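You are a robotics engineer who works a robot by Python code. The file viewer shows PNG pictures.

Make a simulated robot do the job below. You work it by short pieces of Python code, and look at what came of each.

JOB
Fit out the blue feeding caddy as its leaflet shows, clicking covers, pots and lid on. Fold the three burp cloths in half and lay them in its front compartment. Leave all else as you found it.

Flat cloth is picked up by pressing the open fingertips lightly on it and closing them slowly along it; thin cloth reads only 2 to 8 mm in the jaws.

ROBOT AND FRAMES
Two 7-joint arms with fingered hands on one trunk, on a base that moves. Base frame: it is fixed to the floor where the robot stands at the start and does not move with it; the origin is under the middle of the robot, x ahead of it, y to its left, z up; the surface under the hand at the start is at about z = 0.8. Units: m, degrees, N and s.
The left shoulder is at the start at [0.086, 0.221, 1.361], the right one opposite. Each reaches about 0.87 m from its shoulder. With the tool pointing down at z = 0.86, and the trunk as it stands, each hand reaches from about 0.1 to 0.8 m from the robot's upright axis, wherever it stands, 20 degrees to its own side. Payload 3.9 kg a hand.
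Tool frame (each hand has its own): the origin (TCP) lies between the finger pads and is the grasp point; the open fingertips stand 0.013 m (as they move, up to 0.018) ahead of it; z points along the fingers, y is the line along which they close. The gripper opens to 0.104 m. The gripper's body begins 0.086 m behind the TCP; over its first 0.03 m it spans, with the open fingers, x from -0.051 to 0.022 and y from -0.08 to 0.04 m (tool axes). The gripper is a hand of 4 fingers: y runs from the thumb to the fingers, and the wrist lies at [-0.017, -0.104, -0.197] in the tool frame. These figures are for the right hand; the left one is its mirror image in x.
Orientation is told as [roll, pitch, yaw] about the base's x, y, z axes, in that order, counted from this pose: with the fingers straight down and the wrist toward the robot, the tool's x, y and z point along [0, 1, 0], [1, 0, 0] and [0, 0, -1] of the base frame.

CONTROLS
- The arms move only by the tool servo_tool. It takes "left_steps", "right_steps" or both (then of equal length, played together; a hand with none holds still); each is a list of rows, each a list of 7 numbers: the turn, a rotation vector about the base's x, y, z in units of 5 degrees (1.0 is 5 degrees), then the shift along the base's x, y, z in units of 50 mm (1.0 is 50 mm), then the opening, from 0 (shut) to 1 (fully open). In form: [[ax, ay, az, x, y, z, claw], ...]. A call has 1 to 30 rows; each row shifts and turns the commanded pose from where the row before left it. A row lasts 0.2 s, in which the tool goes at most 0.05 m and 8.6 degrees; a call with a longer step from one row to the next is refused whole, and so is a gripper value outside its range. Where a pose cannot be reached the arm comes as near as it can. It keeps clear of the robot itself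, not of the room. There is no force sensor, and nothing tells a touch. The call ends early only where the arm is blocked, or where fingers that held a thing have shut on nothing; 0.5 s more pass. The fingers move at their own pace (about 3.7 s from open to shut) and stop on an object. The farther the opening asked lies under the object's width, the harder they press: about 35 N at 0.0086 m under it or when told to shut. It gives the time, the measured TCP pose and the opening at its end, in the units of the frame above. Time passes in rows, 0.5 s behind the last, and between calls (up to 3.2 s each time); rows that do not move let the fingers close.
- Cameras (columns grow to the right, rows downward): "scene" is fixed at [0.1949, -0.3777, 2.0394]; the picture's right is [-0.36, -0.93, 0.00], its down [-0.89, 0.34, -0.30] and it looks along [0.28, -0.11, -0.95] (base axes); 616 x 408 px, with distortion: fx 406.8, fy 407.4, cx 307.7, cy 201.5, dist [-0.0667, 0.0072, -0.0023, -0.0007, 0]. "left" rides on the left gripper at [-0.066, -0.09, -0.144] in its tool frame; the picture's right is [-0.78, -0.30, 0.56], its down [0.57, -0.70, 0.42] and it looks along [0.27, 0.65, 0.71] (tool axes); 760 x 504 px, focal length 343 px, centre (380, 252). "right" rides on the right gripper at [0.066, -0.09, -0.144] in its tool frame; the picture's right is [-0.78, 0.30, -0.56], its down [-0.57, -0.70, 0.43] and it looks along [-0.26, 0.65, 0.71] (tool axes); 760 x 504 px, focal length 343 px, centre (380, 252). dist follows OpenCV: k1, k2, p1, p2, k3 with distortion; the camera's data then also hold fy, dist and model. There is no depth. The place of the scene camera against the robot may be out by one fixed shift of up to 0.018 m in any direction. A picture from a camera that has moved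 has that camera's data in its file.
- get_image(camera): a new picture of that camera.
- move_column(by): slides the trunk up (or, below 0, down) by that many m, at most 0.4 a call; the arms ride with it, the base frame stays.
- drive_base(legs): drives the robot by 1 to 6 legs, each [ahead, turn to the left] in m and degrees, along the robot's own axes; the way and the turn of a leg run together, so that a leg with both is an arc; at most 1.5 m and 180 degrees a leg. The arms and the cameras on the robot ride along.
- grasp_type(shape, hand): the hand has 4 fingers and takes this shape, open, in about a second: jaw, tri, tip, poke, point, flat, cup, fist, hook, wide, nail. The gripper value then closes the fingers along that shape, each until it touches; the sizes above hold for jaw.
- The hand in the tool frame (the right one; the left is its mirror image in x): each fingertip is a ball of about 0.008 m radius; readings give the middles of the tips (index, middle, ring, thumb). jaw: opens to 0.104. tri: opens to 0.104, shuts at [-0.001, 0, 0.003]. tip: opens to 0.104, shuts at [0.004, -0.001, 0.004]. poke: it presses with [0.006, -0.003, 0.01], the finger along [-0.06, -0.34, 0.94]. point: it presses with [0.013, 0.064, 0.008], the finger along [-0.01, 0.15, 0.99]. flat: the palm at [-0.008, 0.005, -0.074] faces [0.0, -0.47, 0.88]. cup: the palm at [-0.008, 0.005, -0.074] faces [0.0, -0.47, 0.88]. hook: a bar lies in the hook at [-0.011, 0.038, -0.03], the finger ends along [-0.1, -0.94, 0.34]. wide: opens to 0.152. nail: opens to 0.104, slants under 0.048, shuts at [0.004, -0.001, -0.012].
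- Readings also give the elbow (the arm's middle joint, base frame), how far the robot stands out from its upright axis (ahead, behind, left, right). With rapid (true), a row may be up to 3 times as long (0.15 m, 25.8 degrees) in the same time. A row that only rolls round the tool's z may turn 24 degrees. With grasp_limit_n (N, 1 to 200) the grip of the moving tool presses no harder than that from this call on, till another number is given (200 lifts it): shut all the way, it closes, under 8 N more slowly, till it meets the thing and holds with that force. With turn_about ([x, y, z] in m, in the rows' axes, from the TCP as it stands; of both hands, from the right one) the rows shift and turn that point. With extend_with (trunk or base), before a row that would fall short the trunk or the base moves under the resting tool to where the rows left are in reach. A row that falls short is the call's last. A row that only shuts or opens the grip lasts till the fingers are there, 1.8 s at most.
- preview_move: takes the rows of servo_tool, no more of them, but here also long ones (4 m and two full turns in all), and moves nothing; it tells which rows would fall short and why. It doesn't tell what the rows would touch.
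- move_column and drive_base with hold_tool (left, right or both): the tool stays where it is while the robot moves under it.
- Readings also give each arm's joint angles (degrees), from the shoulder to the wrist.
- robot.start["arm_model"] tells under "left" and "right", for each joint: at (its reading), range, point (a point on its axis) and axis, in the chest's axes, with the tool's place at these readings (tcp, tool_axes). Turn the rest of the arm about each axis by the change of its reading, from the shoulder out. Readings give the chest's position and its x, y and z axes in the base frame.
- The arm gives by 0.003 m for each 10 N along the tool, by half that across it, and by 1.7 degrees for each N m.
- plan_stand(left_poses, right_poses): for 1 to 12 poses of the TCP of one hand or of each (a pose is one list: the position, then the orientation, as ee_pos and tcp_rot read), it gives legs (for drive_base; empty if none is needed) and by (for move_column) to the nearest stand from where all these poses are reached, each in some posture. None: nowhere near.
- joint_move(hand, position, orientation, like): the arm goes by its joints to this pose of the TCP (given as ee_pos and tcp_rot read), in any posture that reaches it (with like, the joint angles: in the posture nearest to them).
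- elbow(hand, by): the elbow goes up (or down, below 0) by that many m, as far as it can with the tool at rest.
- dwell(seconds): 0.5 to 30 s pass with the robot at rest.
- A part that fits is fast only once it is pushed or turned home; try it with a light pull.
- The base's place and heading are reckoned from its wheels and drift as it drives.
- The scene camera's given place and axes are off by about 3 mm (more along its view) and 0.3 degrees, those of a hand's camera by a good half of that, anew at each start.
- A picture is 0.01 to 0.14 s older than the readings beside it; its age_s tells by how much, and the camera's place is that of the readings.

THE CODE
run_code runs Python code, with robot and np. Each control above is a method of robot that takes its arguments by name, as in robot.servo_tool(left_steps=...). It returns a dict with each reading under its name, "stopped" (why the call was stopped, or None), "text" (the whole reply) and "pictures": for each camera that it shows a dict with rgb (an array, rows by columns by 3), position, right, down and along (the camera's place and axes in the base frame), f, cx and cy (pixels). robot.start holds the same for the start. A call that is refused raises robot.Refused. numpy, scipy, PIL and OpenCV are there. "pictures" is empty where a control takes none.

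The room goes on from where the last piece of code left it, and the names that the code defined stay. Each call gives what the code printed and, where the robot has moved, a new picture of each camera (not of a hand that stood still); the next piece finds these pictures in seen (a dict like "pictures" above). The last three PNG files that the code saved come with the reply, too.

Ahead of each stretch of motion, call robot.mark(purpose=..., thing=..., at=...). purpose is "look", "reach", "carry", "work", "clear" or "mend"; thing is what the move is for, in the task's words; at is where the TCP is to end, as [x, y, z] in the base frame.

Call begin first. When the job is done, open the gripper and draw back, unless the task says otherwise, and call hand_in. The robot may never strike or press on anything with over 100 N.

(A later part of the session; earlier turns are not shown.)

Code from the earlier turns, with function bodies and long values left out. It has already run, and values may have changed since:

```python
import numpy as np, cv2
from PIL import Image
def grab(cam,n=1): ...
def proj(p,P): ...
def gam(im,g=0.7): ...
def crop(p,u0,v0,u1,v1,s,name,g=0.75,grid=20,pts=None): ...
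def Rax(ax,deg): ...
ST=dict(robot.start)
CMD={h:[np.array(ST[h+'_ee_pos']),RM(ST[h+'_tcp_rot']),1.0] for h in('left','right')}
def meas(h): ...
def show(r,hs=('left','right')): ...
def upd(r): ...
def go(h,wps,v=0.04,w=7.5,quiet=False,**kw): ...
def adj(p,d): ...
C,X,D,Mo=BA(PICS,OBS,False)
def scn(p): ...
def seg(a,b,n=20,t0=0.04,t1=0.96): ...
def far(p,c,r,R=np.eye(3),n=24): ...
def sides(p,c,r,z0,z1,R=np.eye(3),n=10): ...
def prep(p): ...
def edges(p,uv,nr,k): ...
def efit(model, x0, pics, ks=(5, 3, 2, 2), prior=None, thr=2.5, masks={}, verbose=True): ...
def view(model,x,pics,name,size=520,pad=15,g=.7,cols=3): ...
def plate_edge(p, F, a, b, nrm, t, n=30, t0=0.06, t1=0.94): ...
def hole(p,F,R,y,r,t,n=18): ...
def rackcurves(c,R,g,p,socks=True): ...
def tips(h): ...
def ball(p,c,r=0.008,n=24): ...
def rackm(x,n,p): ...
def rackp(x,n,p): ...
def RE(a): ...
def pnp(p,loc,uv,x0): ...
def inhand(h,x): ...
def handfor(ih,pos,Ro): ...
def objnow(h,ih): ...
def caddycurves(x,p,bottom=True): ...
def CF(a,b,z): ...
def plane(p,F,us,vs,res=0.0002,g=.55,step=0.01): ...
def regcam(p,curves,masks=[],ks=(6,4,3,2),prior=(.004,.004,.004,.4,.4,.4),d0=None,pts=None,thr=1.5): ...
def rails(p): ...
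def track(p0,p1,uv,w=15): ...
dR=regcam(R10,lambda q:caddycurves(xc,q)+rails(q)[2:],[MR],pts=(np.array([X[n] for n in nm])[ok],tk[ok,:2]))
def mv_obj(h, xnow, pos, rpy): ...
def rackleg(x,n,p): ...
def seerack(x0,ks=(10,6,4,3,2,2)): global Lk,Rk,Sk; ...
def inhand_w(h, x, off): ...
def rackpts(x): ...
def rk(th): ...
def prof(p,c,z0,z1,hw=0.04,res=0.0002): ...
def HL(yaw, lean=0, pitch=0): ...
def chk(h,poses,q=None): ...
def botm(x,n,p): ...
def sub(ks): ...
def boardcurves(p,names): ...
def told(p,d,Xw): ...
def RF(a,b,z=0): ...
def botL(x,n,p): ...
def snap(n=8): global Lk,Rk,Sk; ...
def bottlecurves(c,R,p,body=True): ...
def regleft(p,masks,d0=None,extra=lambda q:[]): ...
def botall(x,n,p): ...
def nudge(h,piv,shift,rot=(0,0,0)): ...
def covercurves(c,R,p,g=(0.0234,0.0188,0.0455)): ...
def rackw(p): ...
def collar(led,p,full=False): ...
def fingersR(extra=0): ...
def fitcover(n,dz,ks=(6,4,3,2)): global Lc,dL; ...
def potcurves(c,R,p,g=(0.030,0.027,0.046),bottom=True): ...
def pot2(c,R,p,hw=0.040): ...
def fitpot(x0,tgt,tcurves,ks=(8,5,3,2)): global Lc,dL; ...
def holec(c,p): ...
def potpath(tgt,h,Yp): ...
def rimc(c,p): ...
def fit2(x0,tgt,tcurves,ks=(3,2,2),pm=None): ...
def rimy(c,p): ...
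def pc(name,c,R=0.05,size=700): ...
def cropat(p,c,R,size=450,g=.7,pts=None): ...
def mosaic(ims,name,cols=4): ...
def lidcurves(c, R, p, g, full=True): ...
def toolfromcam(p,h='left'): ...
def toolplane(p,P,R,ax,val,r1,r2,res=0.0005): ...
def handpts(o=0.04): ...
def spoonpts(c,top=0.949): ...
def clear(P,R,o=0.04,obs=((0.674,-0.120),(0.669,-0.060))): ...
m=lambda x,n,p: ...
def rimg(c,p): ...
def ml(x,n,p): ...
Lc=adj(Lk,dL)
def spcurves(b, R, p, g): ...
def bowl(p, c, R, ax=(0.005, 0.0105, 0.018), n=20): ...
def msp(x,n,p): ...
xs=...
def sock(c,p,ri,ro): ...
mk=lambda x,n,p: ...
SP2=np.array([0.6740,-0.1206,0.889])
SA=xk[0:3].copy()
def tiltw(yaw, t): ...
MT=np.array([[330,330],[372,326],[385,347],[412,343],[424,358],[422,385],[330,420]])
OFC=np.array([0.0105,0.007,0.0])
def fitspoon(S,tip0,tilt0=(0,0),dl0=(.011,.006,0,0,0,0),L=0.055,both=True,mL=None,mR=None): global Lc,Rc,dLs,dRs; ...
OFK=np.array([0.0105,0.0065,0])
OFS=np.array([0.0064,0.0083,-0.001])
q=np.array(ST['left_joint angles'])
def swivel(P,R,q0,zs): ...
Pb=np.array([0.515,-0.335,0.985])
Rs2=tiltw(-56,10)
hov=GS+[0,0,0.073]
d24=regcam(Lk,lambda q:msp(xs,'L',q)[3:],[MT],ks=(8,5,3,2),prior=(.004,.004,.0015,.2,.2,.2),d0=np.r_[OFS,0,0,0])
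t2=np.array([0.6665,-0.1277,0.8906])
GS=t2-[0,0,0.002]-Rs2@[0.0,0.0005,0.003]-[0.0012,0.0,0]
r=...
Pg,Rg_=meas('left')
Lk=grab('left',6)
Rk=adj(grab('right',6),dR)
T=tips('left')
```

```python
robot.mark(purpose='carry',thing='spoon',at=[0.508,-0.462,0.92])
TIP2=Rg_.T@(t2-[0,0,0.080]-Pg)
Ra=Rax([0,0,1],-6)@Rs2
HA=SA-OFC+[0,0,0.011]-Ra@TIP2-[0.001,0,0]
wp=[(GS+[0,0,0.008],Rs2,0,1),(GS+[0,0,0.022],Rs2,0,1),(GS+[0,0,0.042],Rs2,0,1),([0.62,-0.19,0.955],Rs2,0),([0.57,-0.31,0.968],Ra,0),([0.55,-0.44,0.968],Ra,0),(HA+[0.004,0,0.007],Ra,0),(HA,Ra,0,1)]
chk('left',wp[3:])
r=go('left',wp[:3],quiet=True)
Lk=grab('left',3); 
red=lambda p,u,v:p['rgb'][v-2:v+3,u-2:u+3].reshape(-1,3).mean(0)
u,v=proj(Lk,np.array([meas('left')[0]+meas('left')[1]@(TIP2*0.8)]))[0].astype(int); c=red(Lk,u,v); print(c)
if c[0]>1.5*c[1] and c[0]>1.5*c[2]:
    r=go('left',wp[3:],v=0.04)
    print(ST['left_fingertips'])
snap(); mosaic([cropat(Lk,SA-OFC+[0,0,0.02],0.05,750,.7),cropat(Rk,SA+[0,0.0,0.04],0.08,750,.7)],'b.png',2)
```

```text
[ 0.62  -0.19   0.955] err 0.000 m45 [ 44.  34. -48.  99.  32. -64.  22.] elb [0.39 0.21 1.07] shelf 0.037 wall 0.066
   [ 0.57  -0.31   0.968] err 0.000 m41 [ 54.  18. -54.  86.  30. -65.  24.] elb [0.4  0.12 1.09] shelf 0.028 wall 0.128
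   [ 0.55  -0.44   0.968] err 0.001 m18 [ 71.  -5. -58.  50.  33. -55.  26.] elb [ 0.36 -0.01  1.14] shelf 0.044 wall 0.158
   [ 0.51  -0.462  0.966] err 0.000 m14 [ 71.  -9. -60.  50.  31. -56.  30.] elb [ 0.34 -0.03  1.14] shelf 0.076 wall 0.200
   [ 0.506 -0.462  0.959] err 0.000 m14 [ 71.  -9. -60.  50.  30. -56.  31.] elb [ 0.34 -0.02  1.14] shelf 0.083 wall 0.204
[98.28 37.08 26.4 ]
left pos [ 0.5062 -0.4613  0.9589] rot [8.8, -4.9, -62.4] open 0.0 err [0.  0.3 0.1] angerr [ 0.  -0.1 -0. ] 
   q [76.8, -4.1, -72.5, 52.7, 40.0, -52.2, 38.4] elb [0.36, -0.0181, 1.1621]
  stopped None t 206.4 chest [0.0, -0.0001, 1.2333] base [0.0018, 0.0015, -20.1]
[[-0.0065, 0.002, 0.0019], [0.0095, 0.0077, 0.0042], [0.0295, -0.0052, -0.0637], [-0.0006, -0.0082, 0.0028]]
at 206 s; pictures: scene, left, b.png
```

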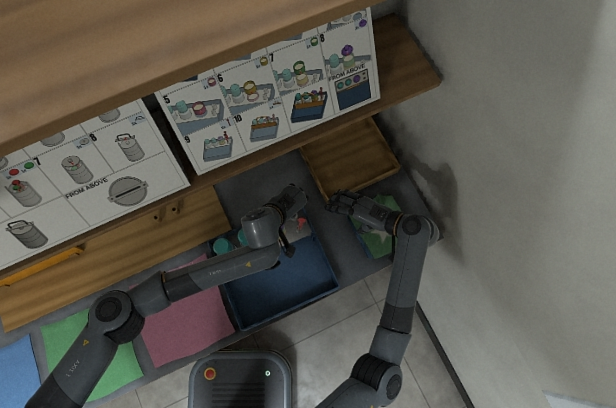

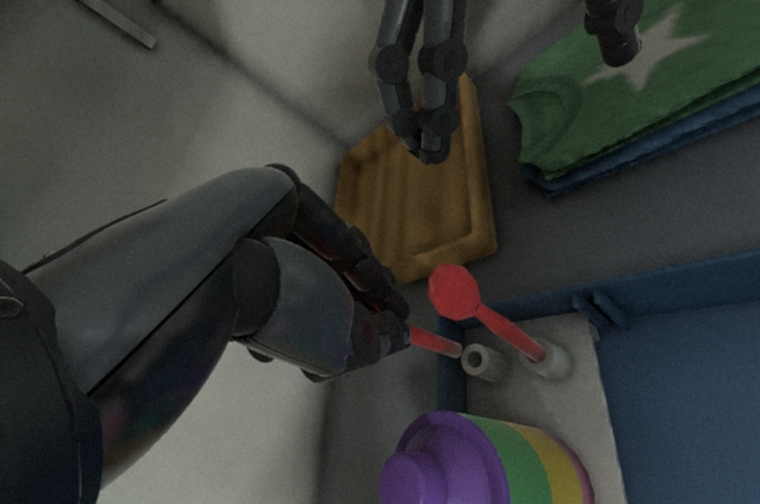

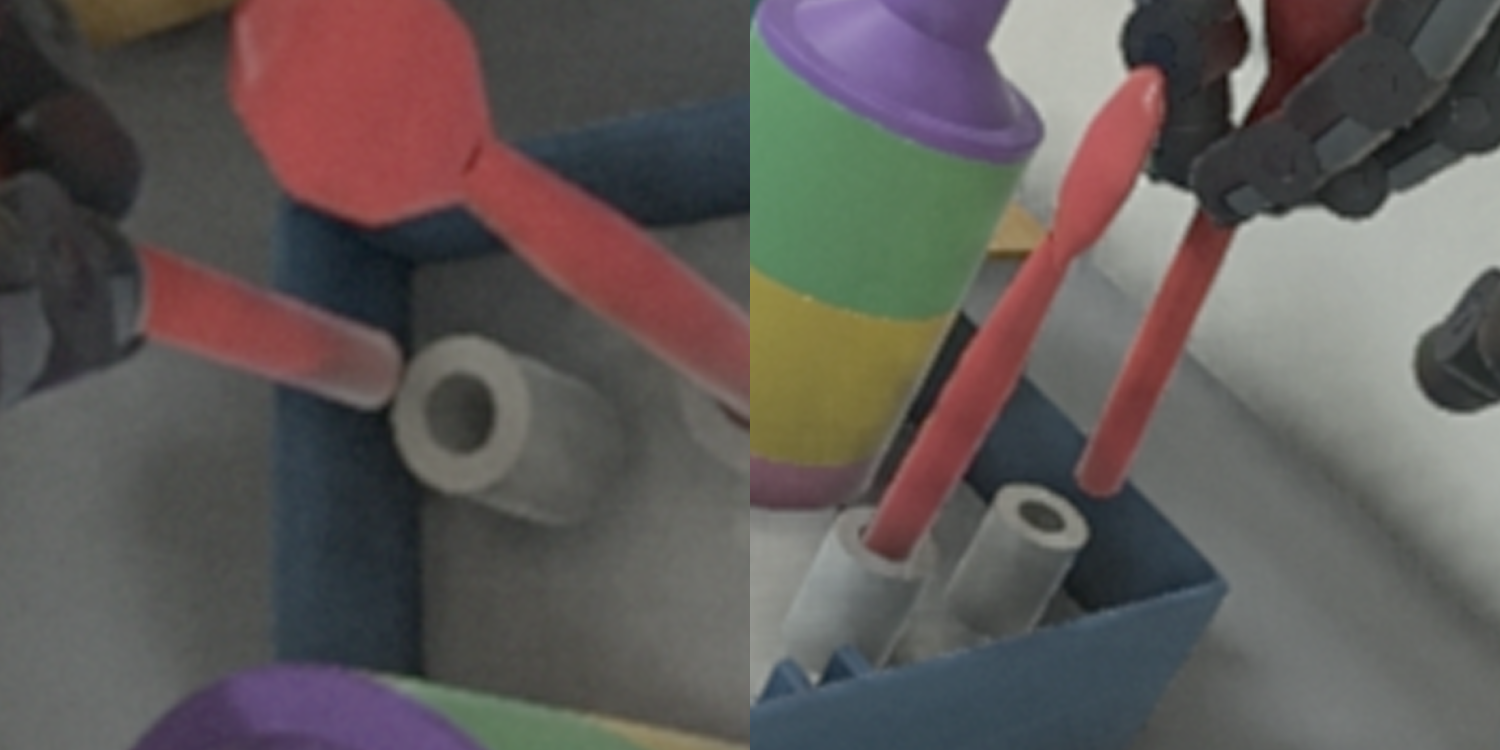

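```python
xsp=fitspoon(SA,SA+[0.007,-0.003,0.011],tilt0=(-2,-3),dl0=dLs)
```

```text
reg [-0.   0.6  0.1] [ 0. -0.  0.] n 50
reg [ 0.8  0.1 -0.1] [-0.  0. -0.] n 52
L 38 / 38 med 0.49 | R 38 / 38 med 0.46 | 
tip rel [ 5.9 -3.1 11.4] tilt [-2.98 -2.71] r 0.0049
at 206 s; pictures: a.png
```

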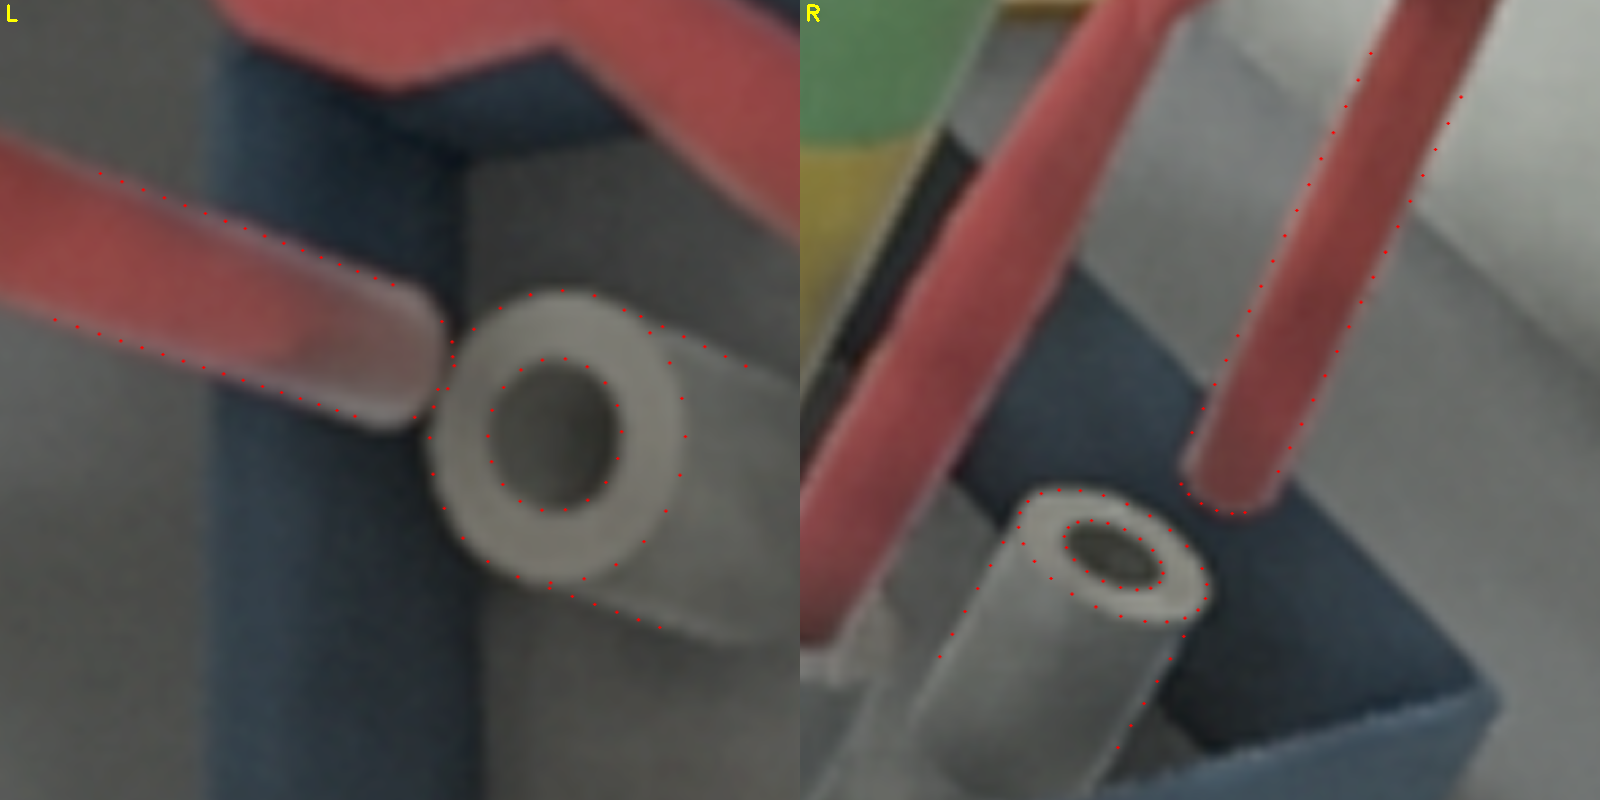

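```python
Pn,Rn=nudge('left',xsp[:3]-OFK,SA+[-0.0005,0,0.003]-xsp[:3],(-xsp[3],-xsp[4],0))
r=go('left',[(Pn,Rn,0,2)])
xsp=fitspoon(SA,SA+[0,0,0.003],dl0=dLs)
Image.fromarray(gam(Lc['rgb'],.7)).save('c.png')
```

```text
left pos [ 0.5032 -0.4629  0.9503] rot [7.9, -1.5, -62.4] open 0.0 err [-0.4 -0.2 -0.4] angerr [-0.4 -0.4 -0. ] 
   q [80.3, -6.7, -75.3, 46.9, 48.6, -51.5, 35.5] elb [0.3511, -0.032, 1.175]
  stopped None t 207.3 chest [0.0001, -0.0004, 1.2337] base [0.0018, 0.0015, -20.1]
reg [-1.2 -0.3 -0. ] [ 0.  0. -0.] n 27
reg [ 0.6 -0.1 -0.3] [-0.  0. -0.] n 26
L 37 / 38 med 0.26 | R 37 / 38 med 0.45 | 
tip rel [-1.2 -1.6  0.5] tilt [-0.62 -1.3 ] r 0.0052
at 207 s; pictures: scene, left, a.png, c.png
```

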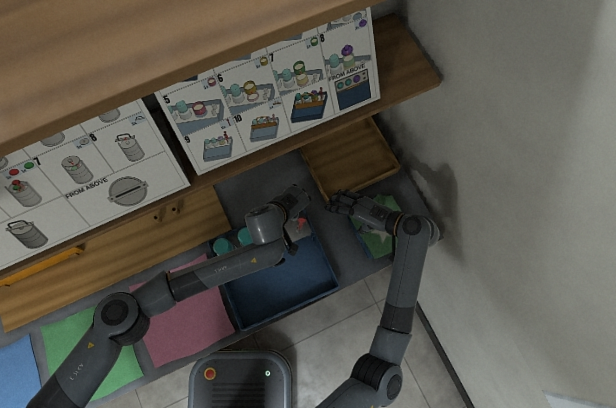

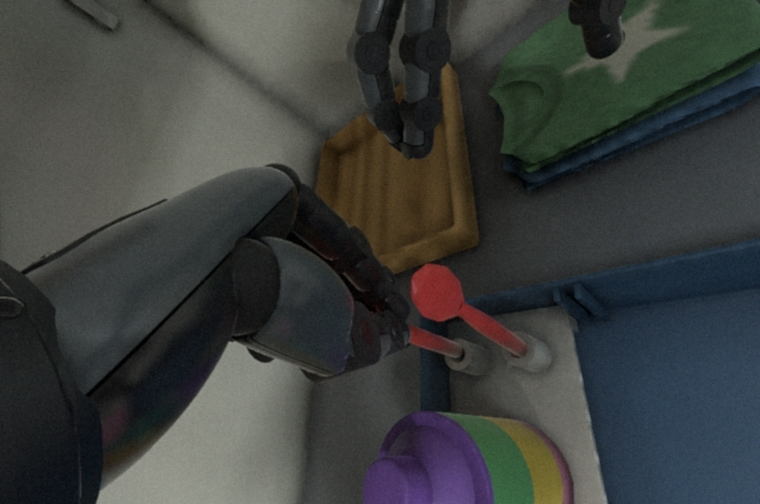

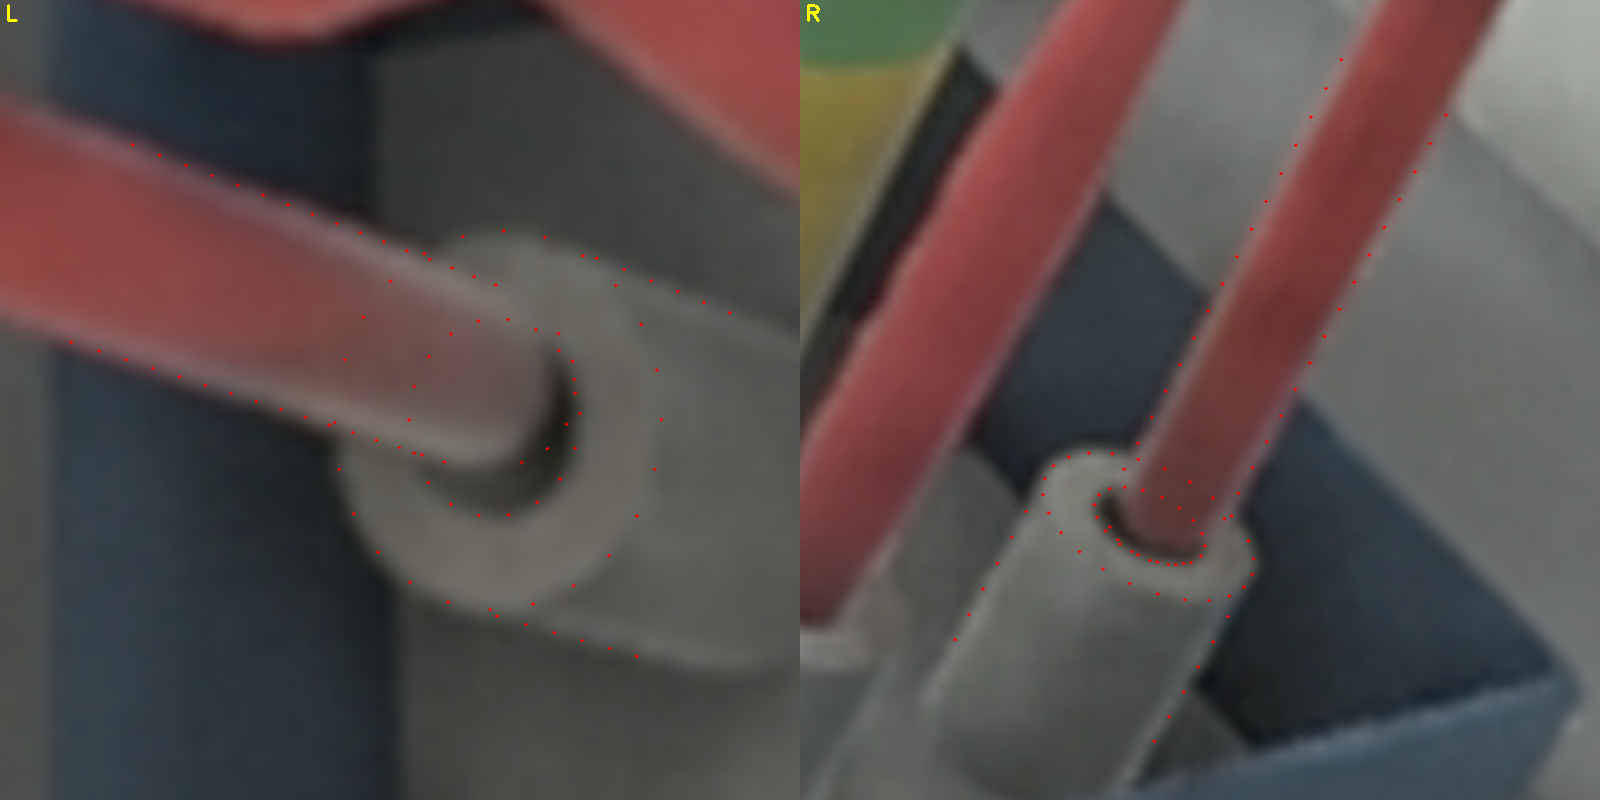

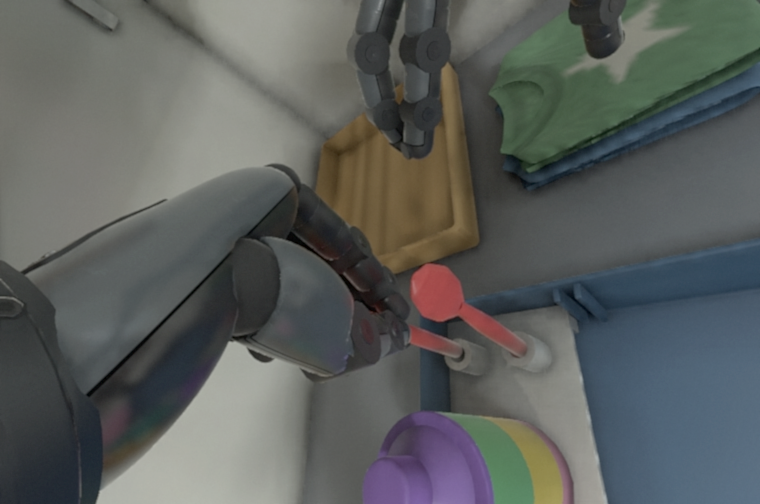

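```python
Pn,Rn=nudge('left',SA-OFK,[0.0009,0.0016,0],(0.4,0.8,0))
r=go('left',[(Pn,Rn,0,1),(Pn-[0,0,0.004],Rn,0,2),(Pn-[0,0,0.011],Rn,0,1)])
snap(); mosaic([cropat(Lk,SA-OFC+[0,0,0.02],0.05,750,.7),cropat(Rk,SA+[0,0.0,0.04],0.08,750,.7)],'b.png',2)
```

```text
left pos [ 0.5056 -0.4619  0.9395] rot [7.2, -0.7, -62.4] open 0.0 err [-0.1 -0.2 -0.3] angerr [-0.4 -0.2 -0. ] 
   q [83.8, -6.5, -82.9, 45.0, 57.1, -47.5, 37.0] elb [0.352, -0.0361, 1.1869]
  stopped None t 208.7 chest [0.0003, -0.0004, 1.2341] base [0.0018, 0.0015, -20.1]
at 209 s; pictures: scene, left, b.png
```

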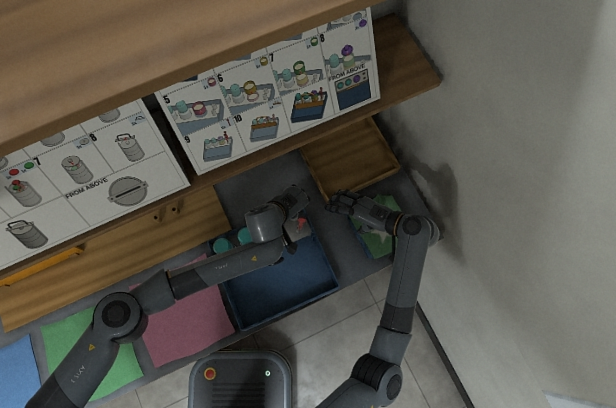

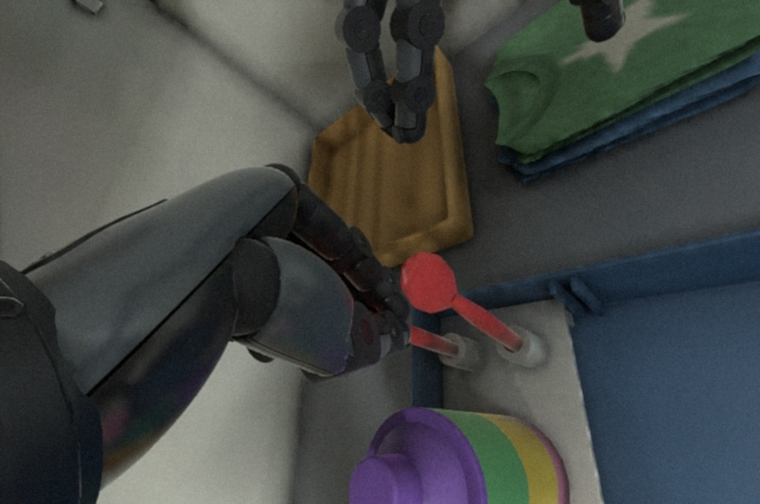

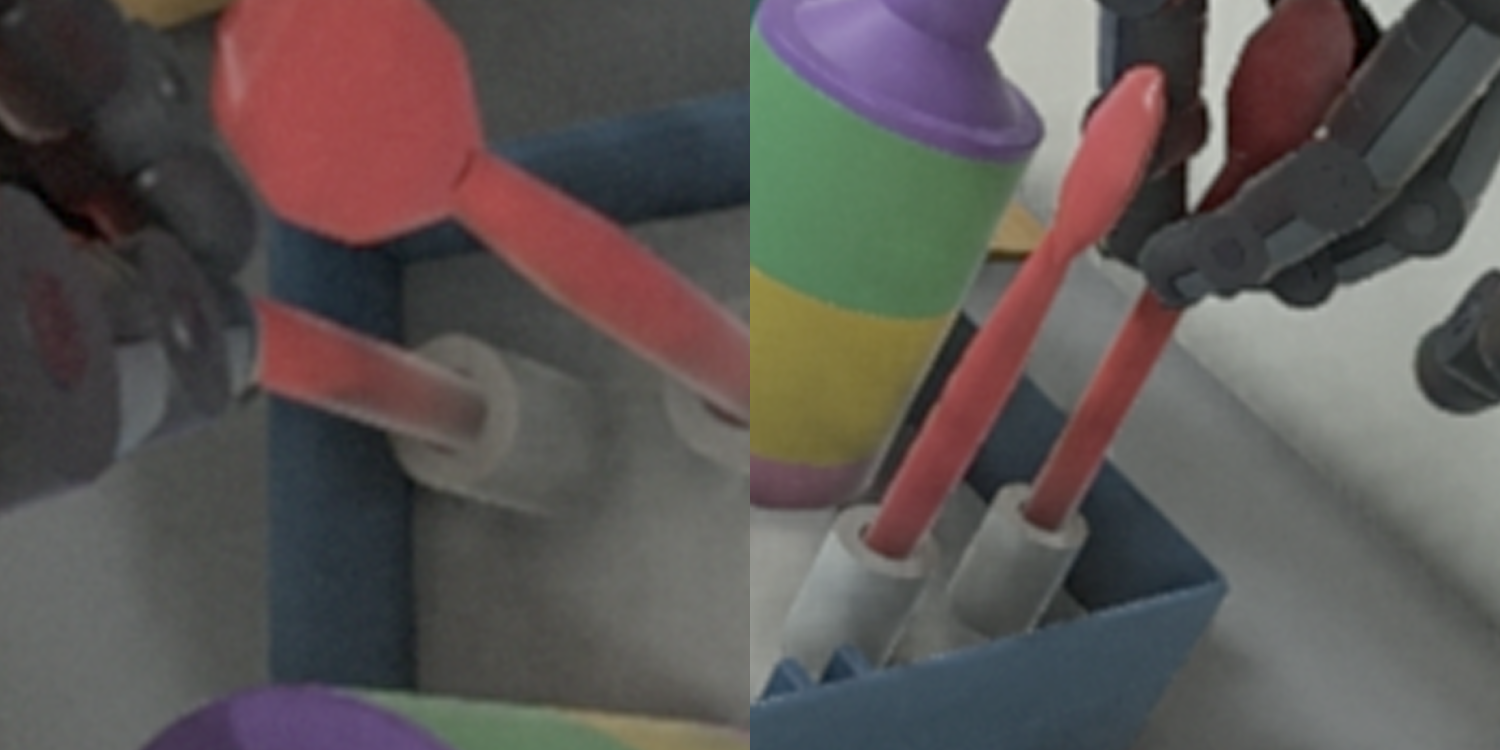

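```python
PA=np.r_[Pn[:2]+[-0.0003,0.0002],0.9175]
r=go('left',[(PA+[0,0,0.008],Rn,0,1),(PA,Rn,0,2)])
ims=[]
for k in ('L0','L2','L3','L4','L5','L6','L7','L8','L9','L10','L13','L14','R1','R2','R22','S0'):
    p=globals()[k]; c=np.array([0.645,0.315,0.89]); d=(c-p['position'])@p['along']; uv=proj(p,c[None])[0]
    print(k,np.round(p['position'],2),d.round(2),uv.round())
    if d>0.05 and -150<uv[0]<900 and -150<uv[1]<650:
        im=cropat(p,c,0.2,500); cv2.putText(im,k,(5,20),0,.7,(255,255,0),2); ims.append(im)
mosaic(ims,'a.png',4)
```

```text
left pos [ 0.506  -0.4621  0.9194] rot [7.4, -0.8, -62.4] open 0.0006 err [ 0.6 -0.6  1.9] angerr [-0.4 -0.4 -0. ] 
   q [86.0, -7.8, -91.5, 42.4, 63.6, -42.4, 39.3] elb [0.3462, -0.0421, 1.191]
  stopped None t 210.0 chest [-0.0001, -0.0002, 1.2336] base [0.0018, 0.0015, -20.1]
L0 [ 0.51 -0.07  1.1 ] 0.34 [150. 474.]
L2 [0.26 0.07 1.12] 0.3 [126. 652.]
L3 [0.31 0.22 1.11] 0.35 [218. 411.]
L4 [0.4  0.43 1.05] 0.27 [210. 391.]
L5 [0.48 0.43 1.02] 0.21 [244. 329.]
L6 [0.48 0.43 0.99] 0.19 [198. 314.]
L7 [0.47 0.43 1.02] 0.22 [226. 337.]
L8 [0.49 0.41 0.98] 0.17 [185. 359.]
L9 [0.41 0.39 1.02] 0.22 [163. 400.]
L10 [0.37 0.1  1.03] -0.01 [  7045. -10616.]
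L13 [0.51 0.19 1.04] 0.09 [ 601. 1103.]
L14 [0.54 0.19 1.02] 0.05 [ 755. 1478.]
R1 [ 0.26 -0.64  1.19] 0.79 [ 62. 247.]
Traceback (most recent call last):
  File "code141", line 5, in <module>
    p=globals()[k]; c=np.array([0.645,0.315,0.89]); d=(c-p['position'])@p['along']; uv=proj(p,c[None])[0]
                                                         ~^^^^^^^^^^^^
IndexError: only integers, slices (`:`), ellipsis (`...`), numpy.newaxis (`None`) and integer or boolean arrays are valid indices
at 210 s; pictures: scene, left
```

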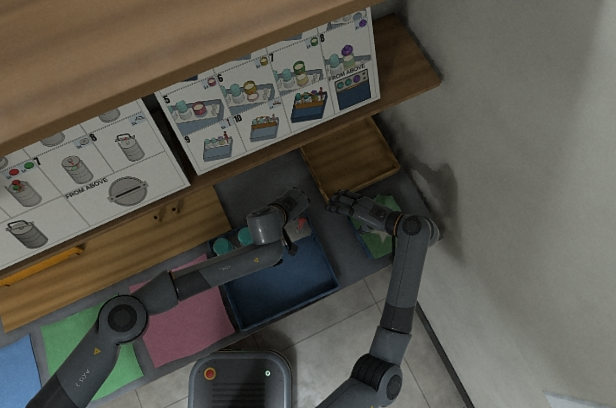

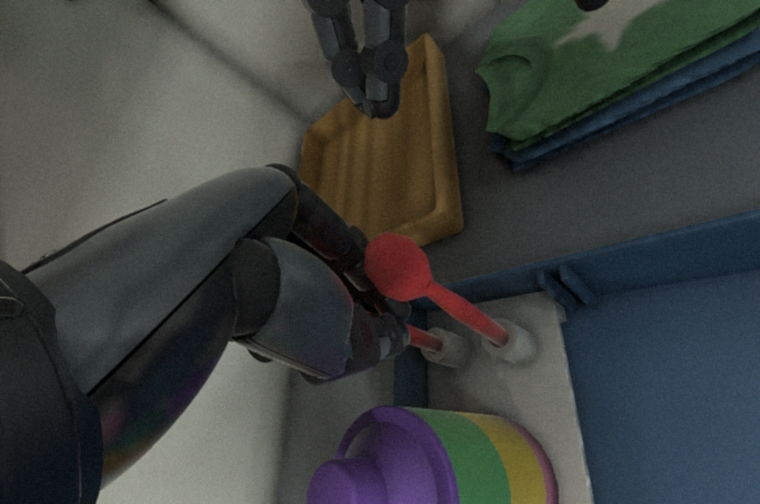

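```python
PP=dict(C); PP.update({k:globals()[k] for k in('L5','L8','L9','R22','R6','R8')})
ims=[]
for k in ('L0','L3','L4','L9','R1','R2','R22','R8'):
    p=PP[k]; c=np.array([0.645,0.315,0.89])
    im=cropat(p,c,0.2,480); cv2.putText(im,k,(5,20),0,.7,(255,255,0),2); ims.append(im)
mosaic(ims,'a.png',4)
Sk=scn(grab('scene',12))
crop(Sk,235,70,345,150,12,'b.png',g=0.8,grid=0)
crop(Sk,330,60,385,112,16,'c.png',g=0.8,grid=0)
```

```text
at 210 s; pictures: a.png, b.png, c.png
```

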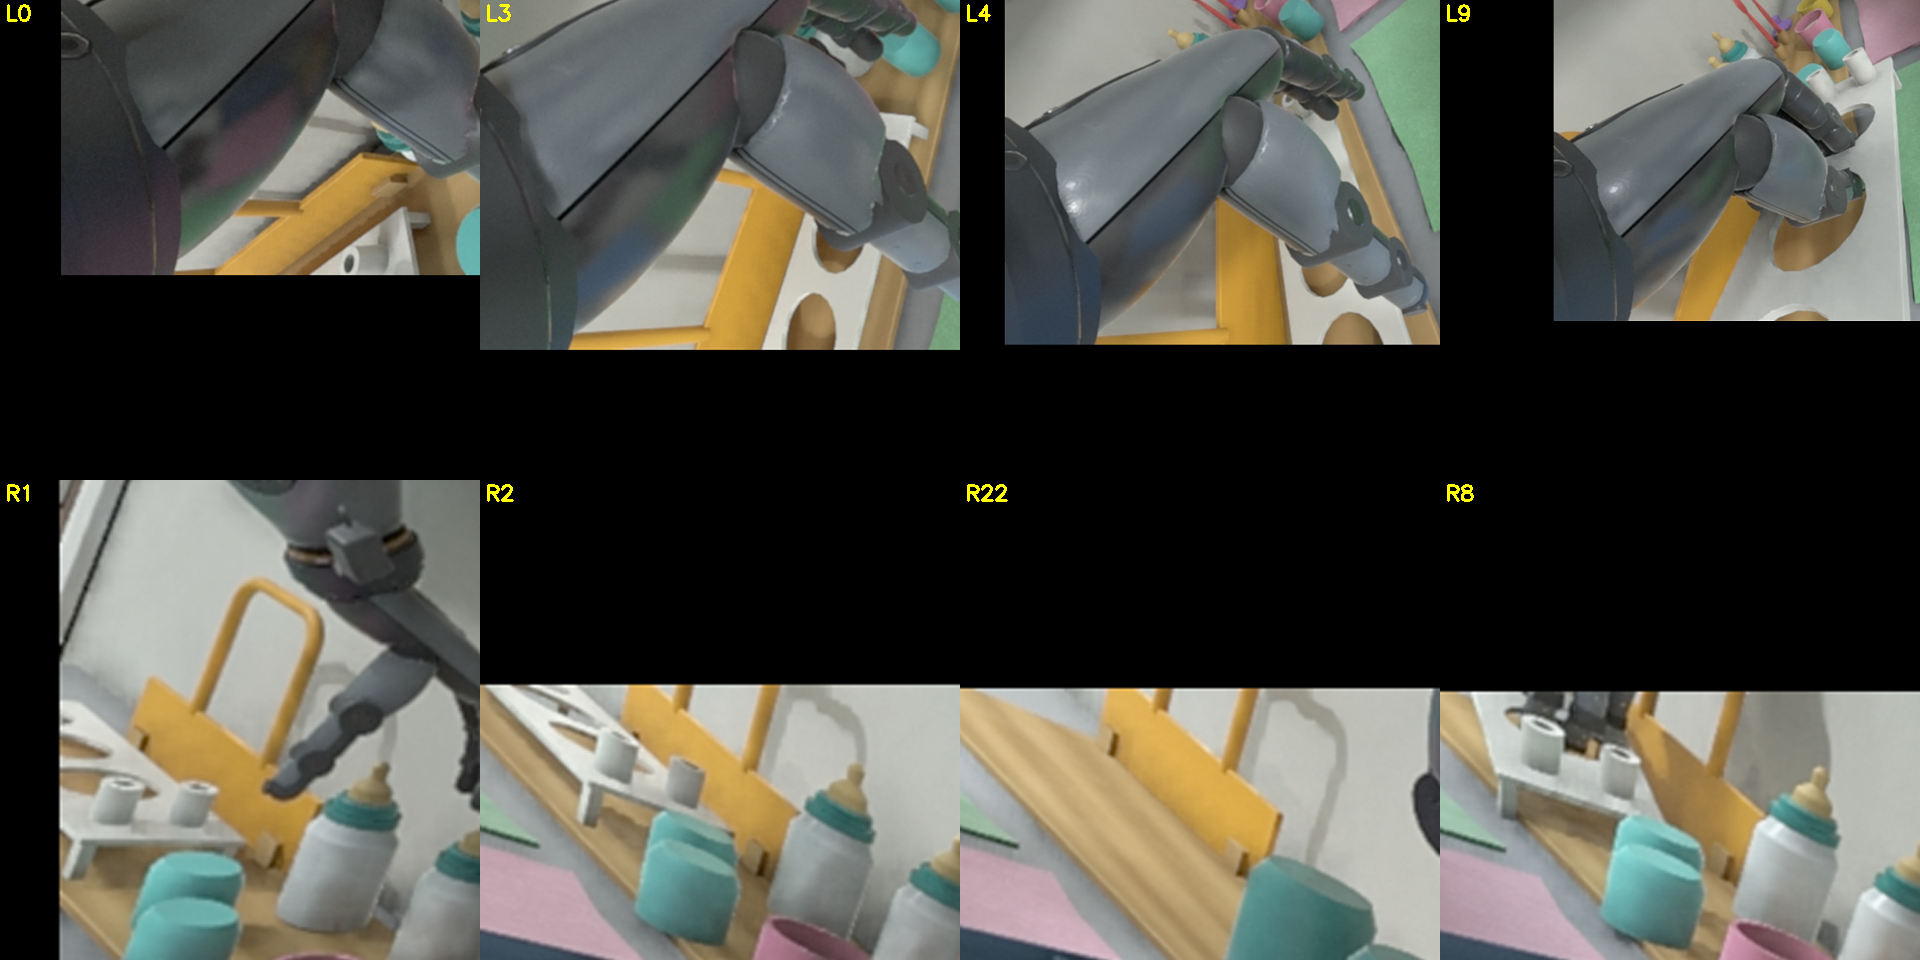

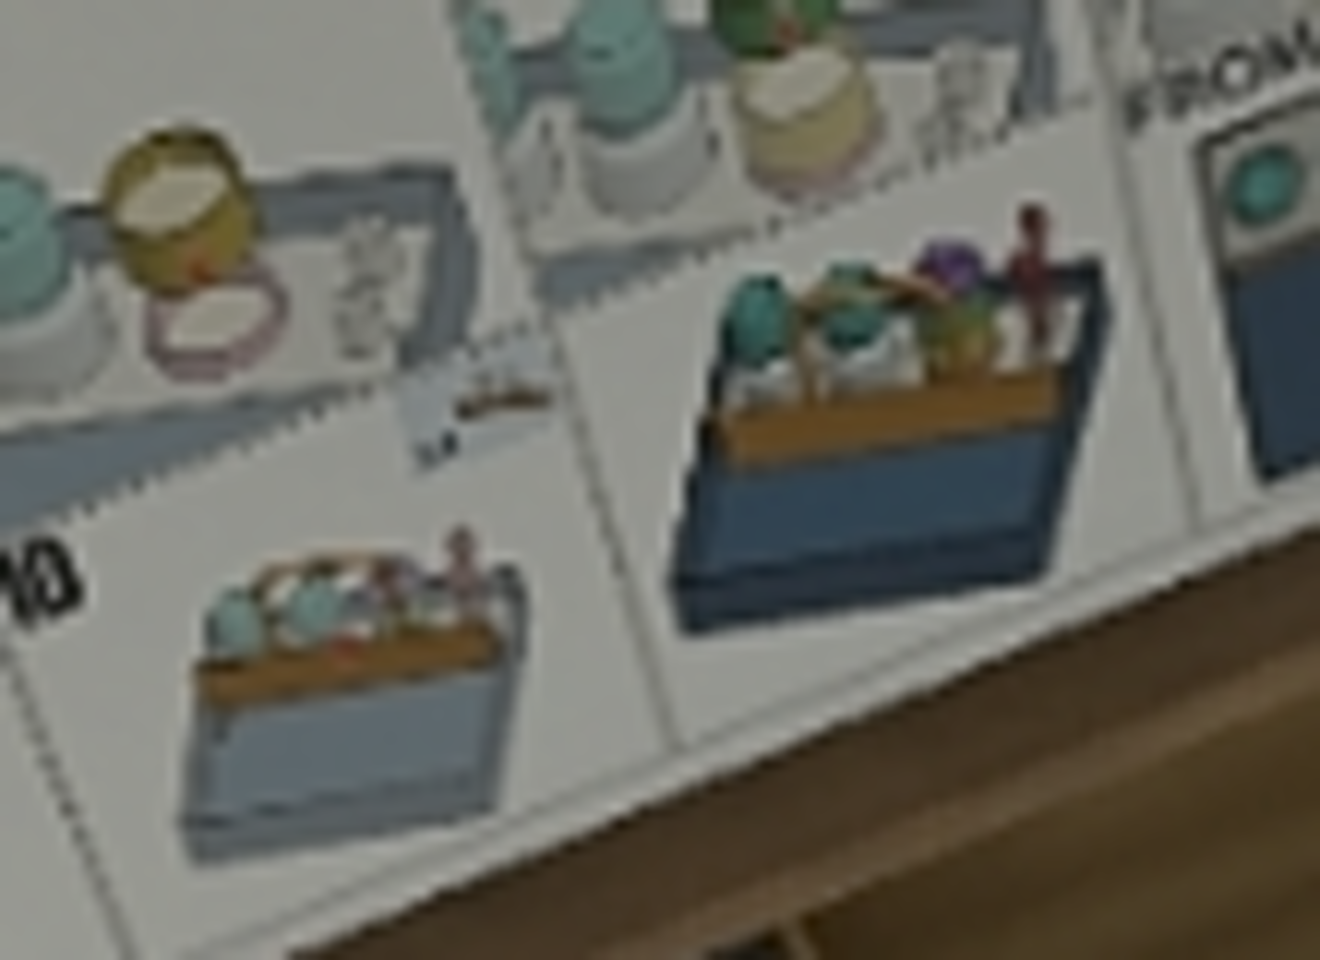

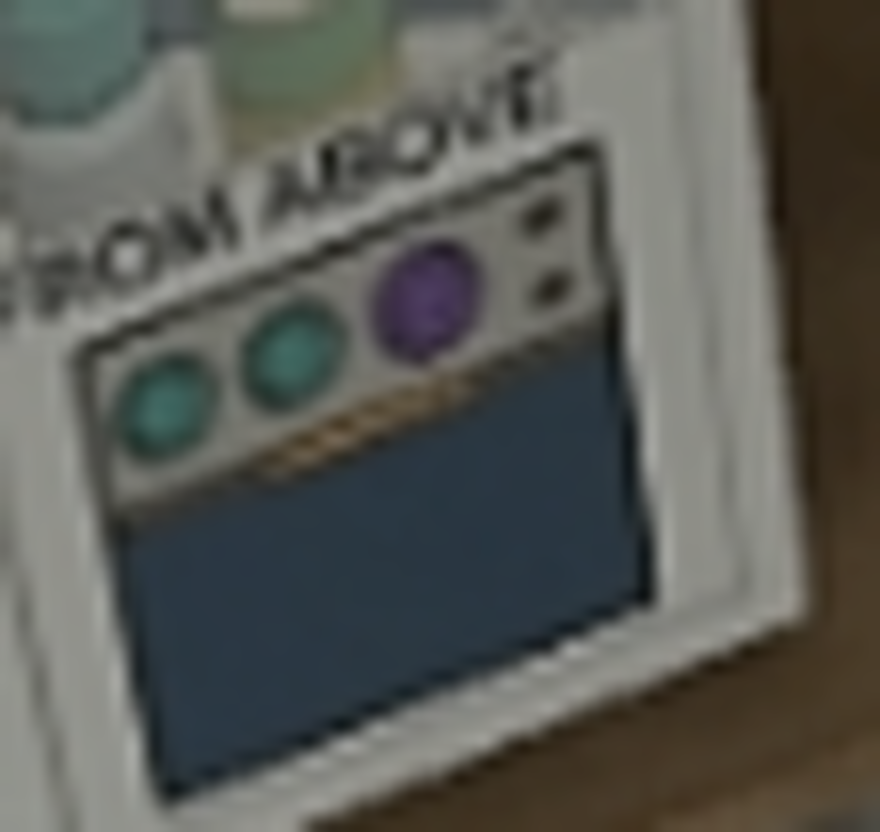

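```python
def tube(p,pts,r):
    pts=np.array(pts); t=np.gradient(pts,axis=0); v=p['position']-pts; n=np.cross(t,v); n/=np.linalg.norm(n,axis=1)[:,None]
    return [pts+r*n,pts-r*n]
def divcurves(c,R,p,g,parts='pht'):
    # c: middle of the plate's top edge ; g: half length, height, half thickness, post half spacing, tube r, height of bar over the plate
    L,H,t,w,r,hb=g; W=lambda a,b,z:np.array(c)+R@[a,b,z]
    v=R.T@(p['position']-np.array(c)); s=np.sign(v[0]); cs=[]
    if 'p' in parts:
        a=-s*t if v[2]>0 else s*t
        for b0,b1 in((-L+.005,-w-.012),(-w+.012,w-.012),(w+.012,L-.005)): cs.append(seg(W(a,b0,0),W(a,b1,0),10))
        for e in(-1,1):
            a=-s*t if e*v[1]>L else s*t
            cs.append(seg(W(a,e*L,-0.004),W(a,e*L,-H+0.004),10))
        cs.append(seg(W(s*t,-L+.04,-H),W(s*t,L-.04,-H),20))
    if 'h' in parts:
        for e in(-1,1): cs+=tube(p,seg(W(0,e*w,0.008),W(0,e*w,hb-0.035),10),r)
    if 't' in parts: cs+=tube(p,seg(W(0,-0.015,hb),W(0,0.015,hb),5),r)
    return cs
md=lambda x,n,p: divcurves(x[:3],RE([0,0,x[3]]),p,x[4:10])
xd=np.array([0.645,0.315,0.875,4.7,0.143,0.066,0.002,0.063,0.006,0.105])
pics={k:PP[k] for k in('L0','L3','L4','R1','R22')}; pics['S']=Sk
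view(md,xd,pics,'a.png',size=620,pad=10)
```

```text
at 210 s; pictures: a.png
```

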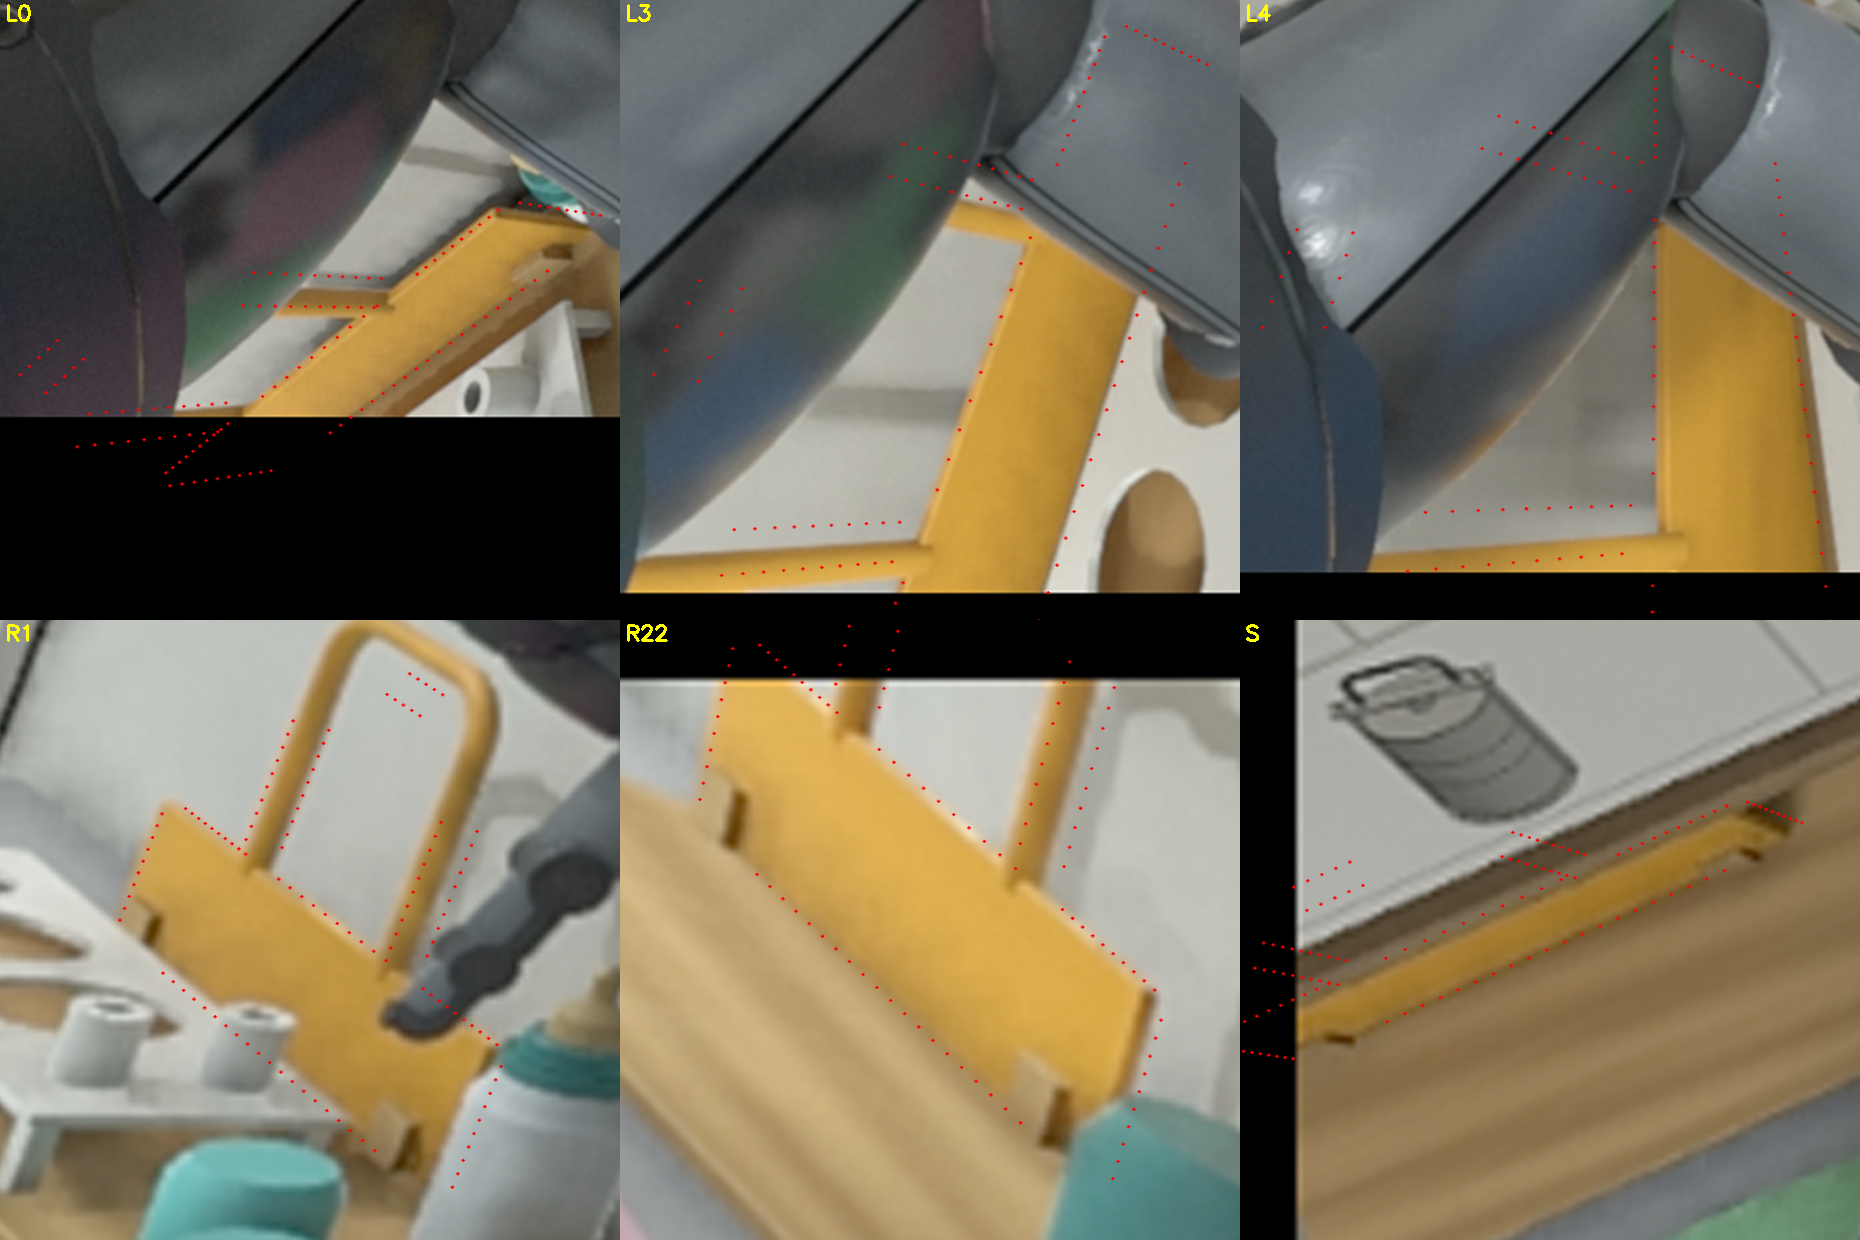

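```python
MH=np.array([[0,255],[270,160],[400,260],[470,440],[400,470],[330,415],[235,345],[200,400],[150,455],[105,490],[100,504],[0,504]])
xd0=np.array([0.645,0.3195,0.875,4.7,0.143,0.066,0.0025,0.061,0.005,0.125])
def md(x,n,p): return divcurves(x[:3],RE([0,0,x[3]]),p,x[4:10],'pht' if n=='R1' else 'ph')
pics={k:PP[k] for k in('L0','L3','L4','R1','R22')}
xd=efit(md,xd0,pics,ks=(5,4,3,2,2),prior=np.array([.005,.005,.003,1,.002,.003,.0005,.004,.001,.01]),masks=dict(L0=[MH],L3=[MH],L4=[MH]),thr=2)
print(xd); view(md,xd,pics,'a.png',size=620,pad=10)
im=plane(PP['R1'],*([]) ) if False else None
Rd=RE([0,0,xd[3]])
mosaic([toolplane(PP['R1'],xd[:3],Rd@np.diag([1,-1,-1]),0,0,(-0.17,0.17),(-0.16,0.08),0.0004)],'b.png',1)
```

```text
L0 49 / 110 med 0.44 | L3 30 / 110 med 0.24 | L4 26 / 110 med 0.60 | R1 104 / 120 med 0.25 | R22 67 / 110 med 0.27 | 
[0.6475 0.3255 0.8703 5.0206 0.1387 0.0606 0.0037 0.0593 0.0051 0.1384]
at 210 s; pictures: a.png, b.png
```

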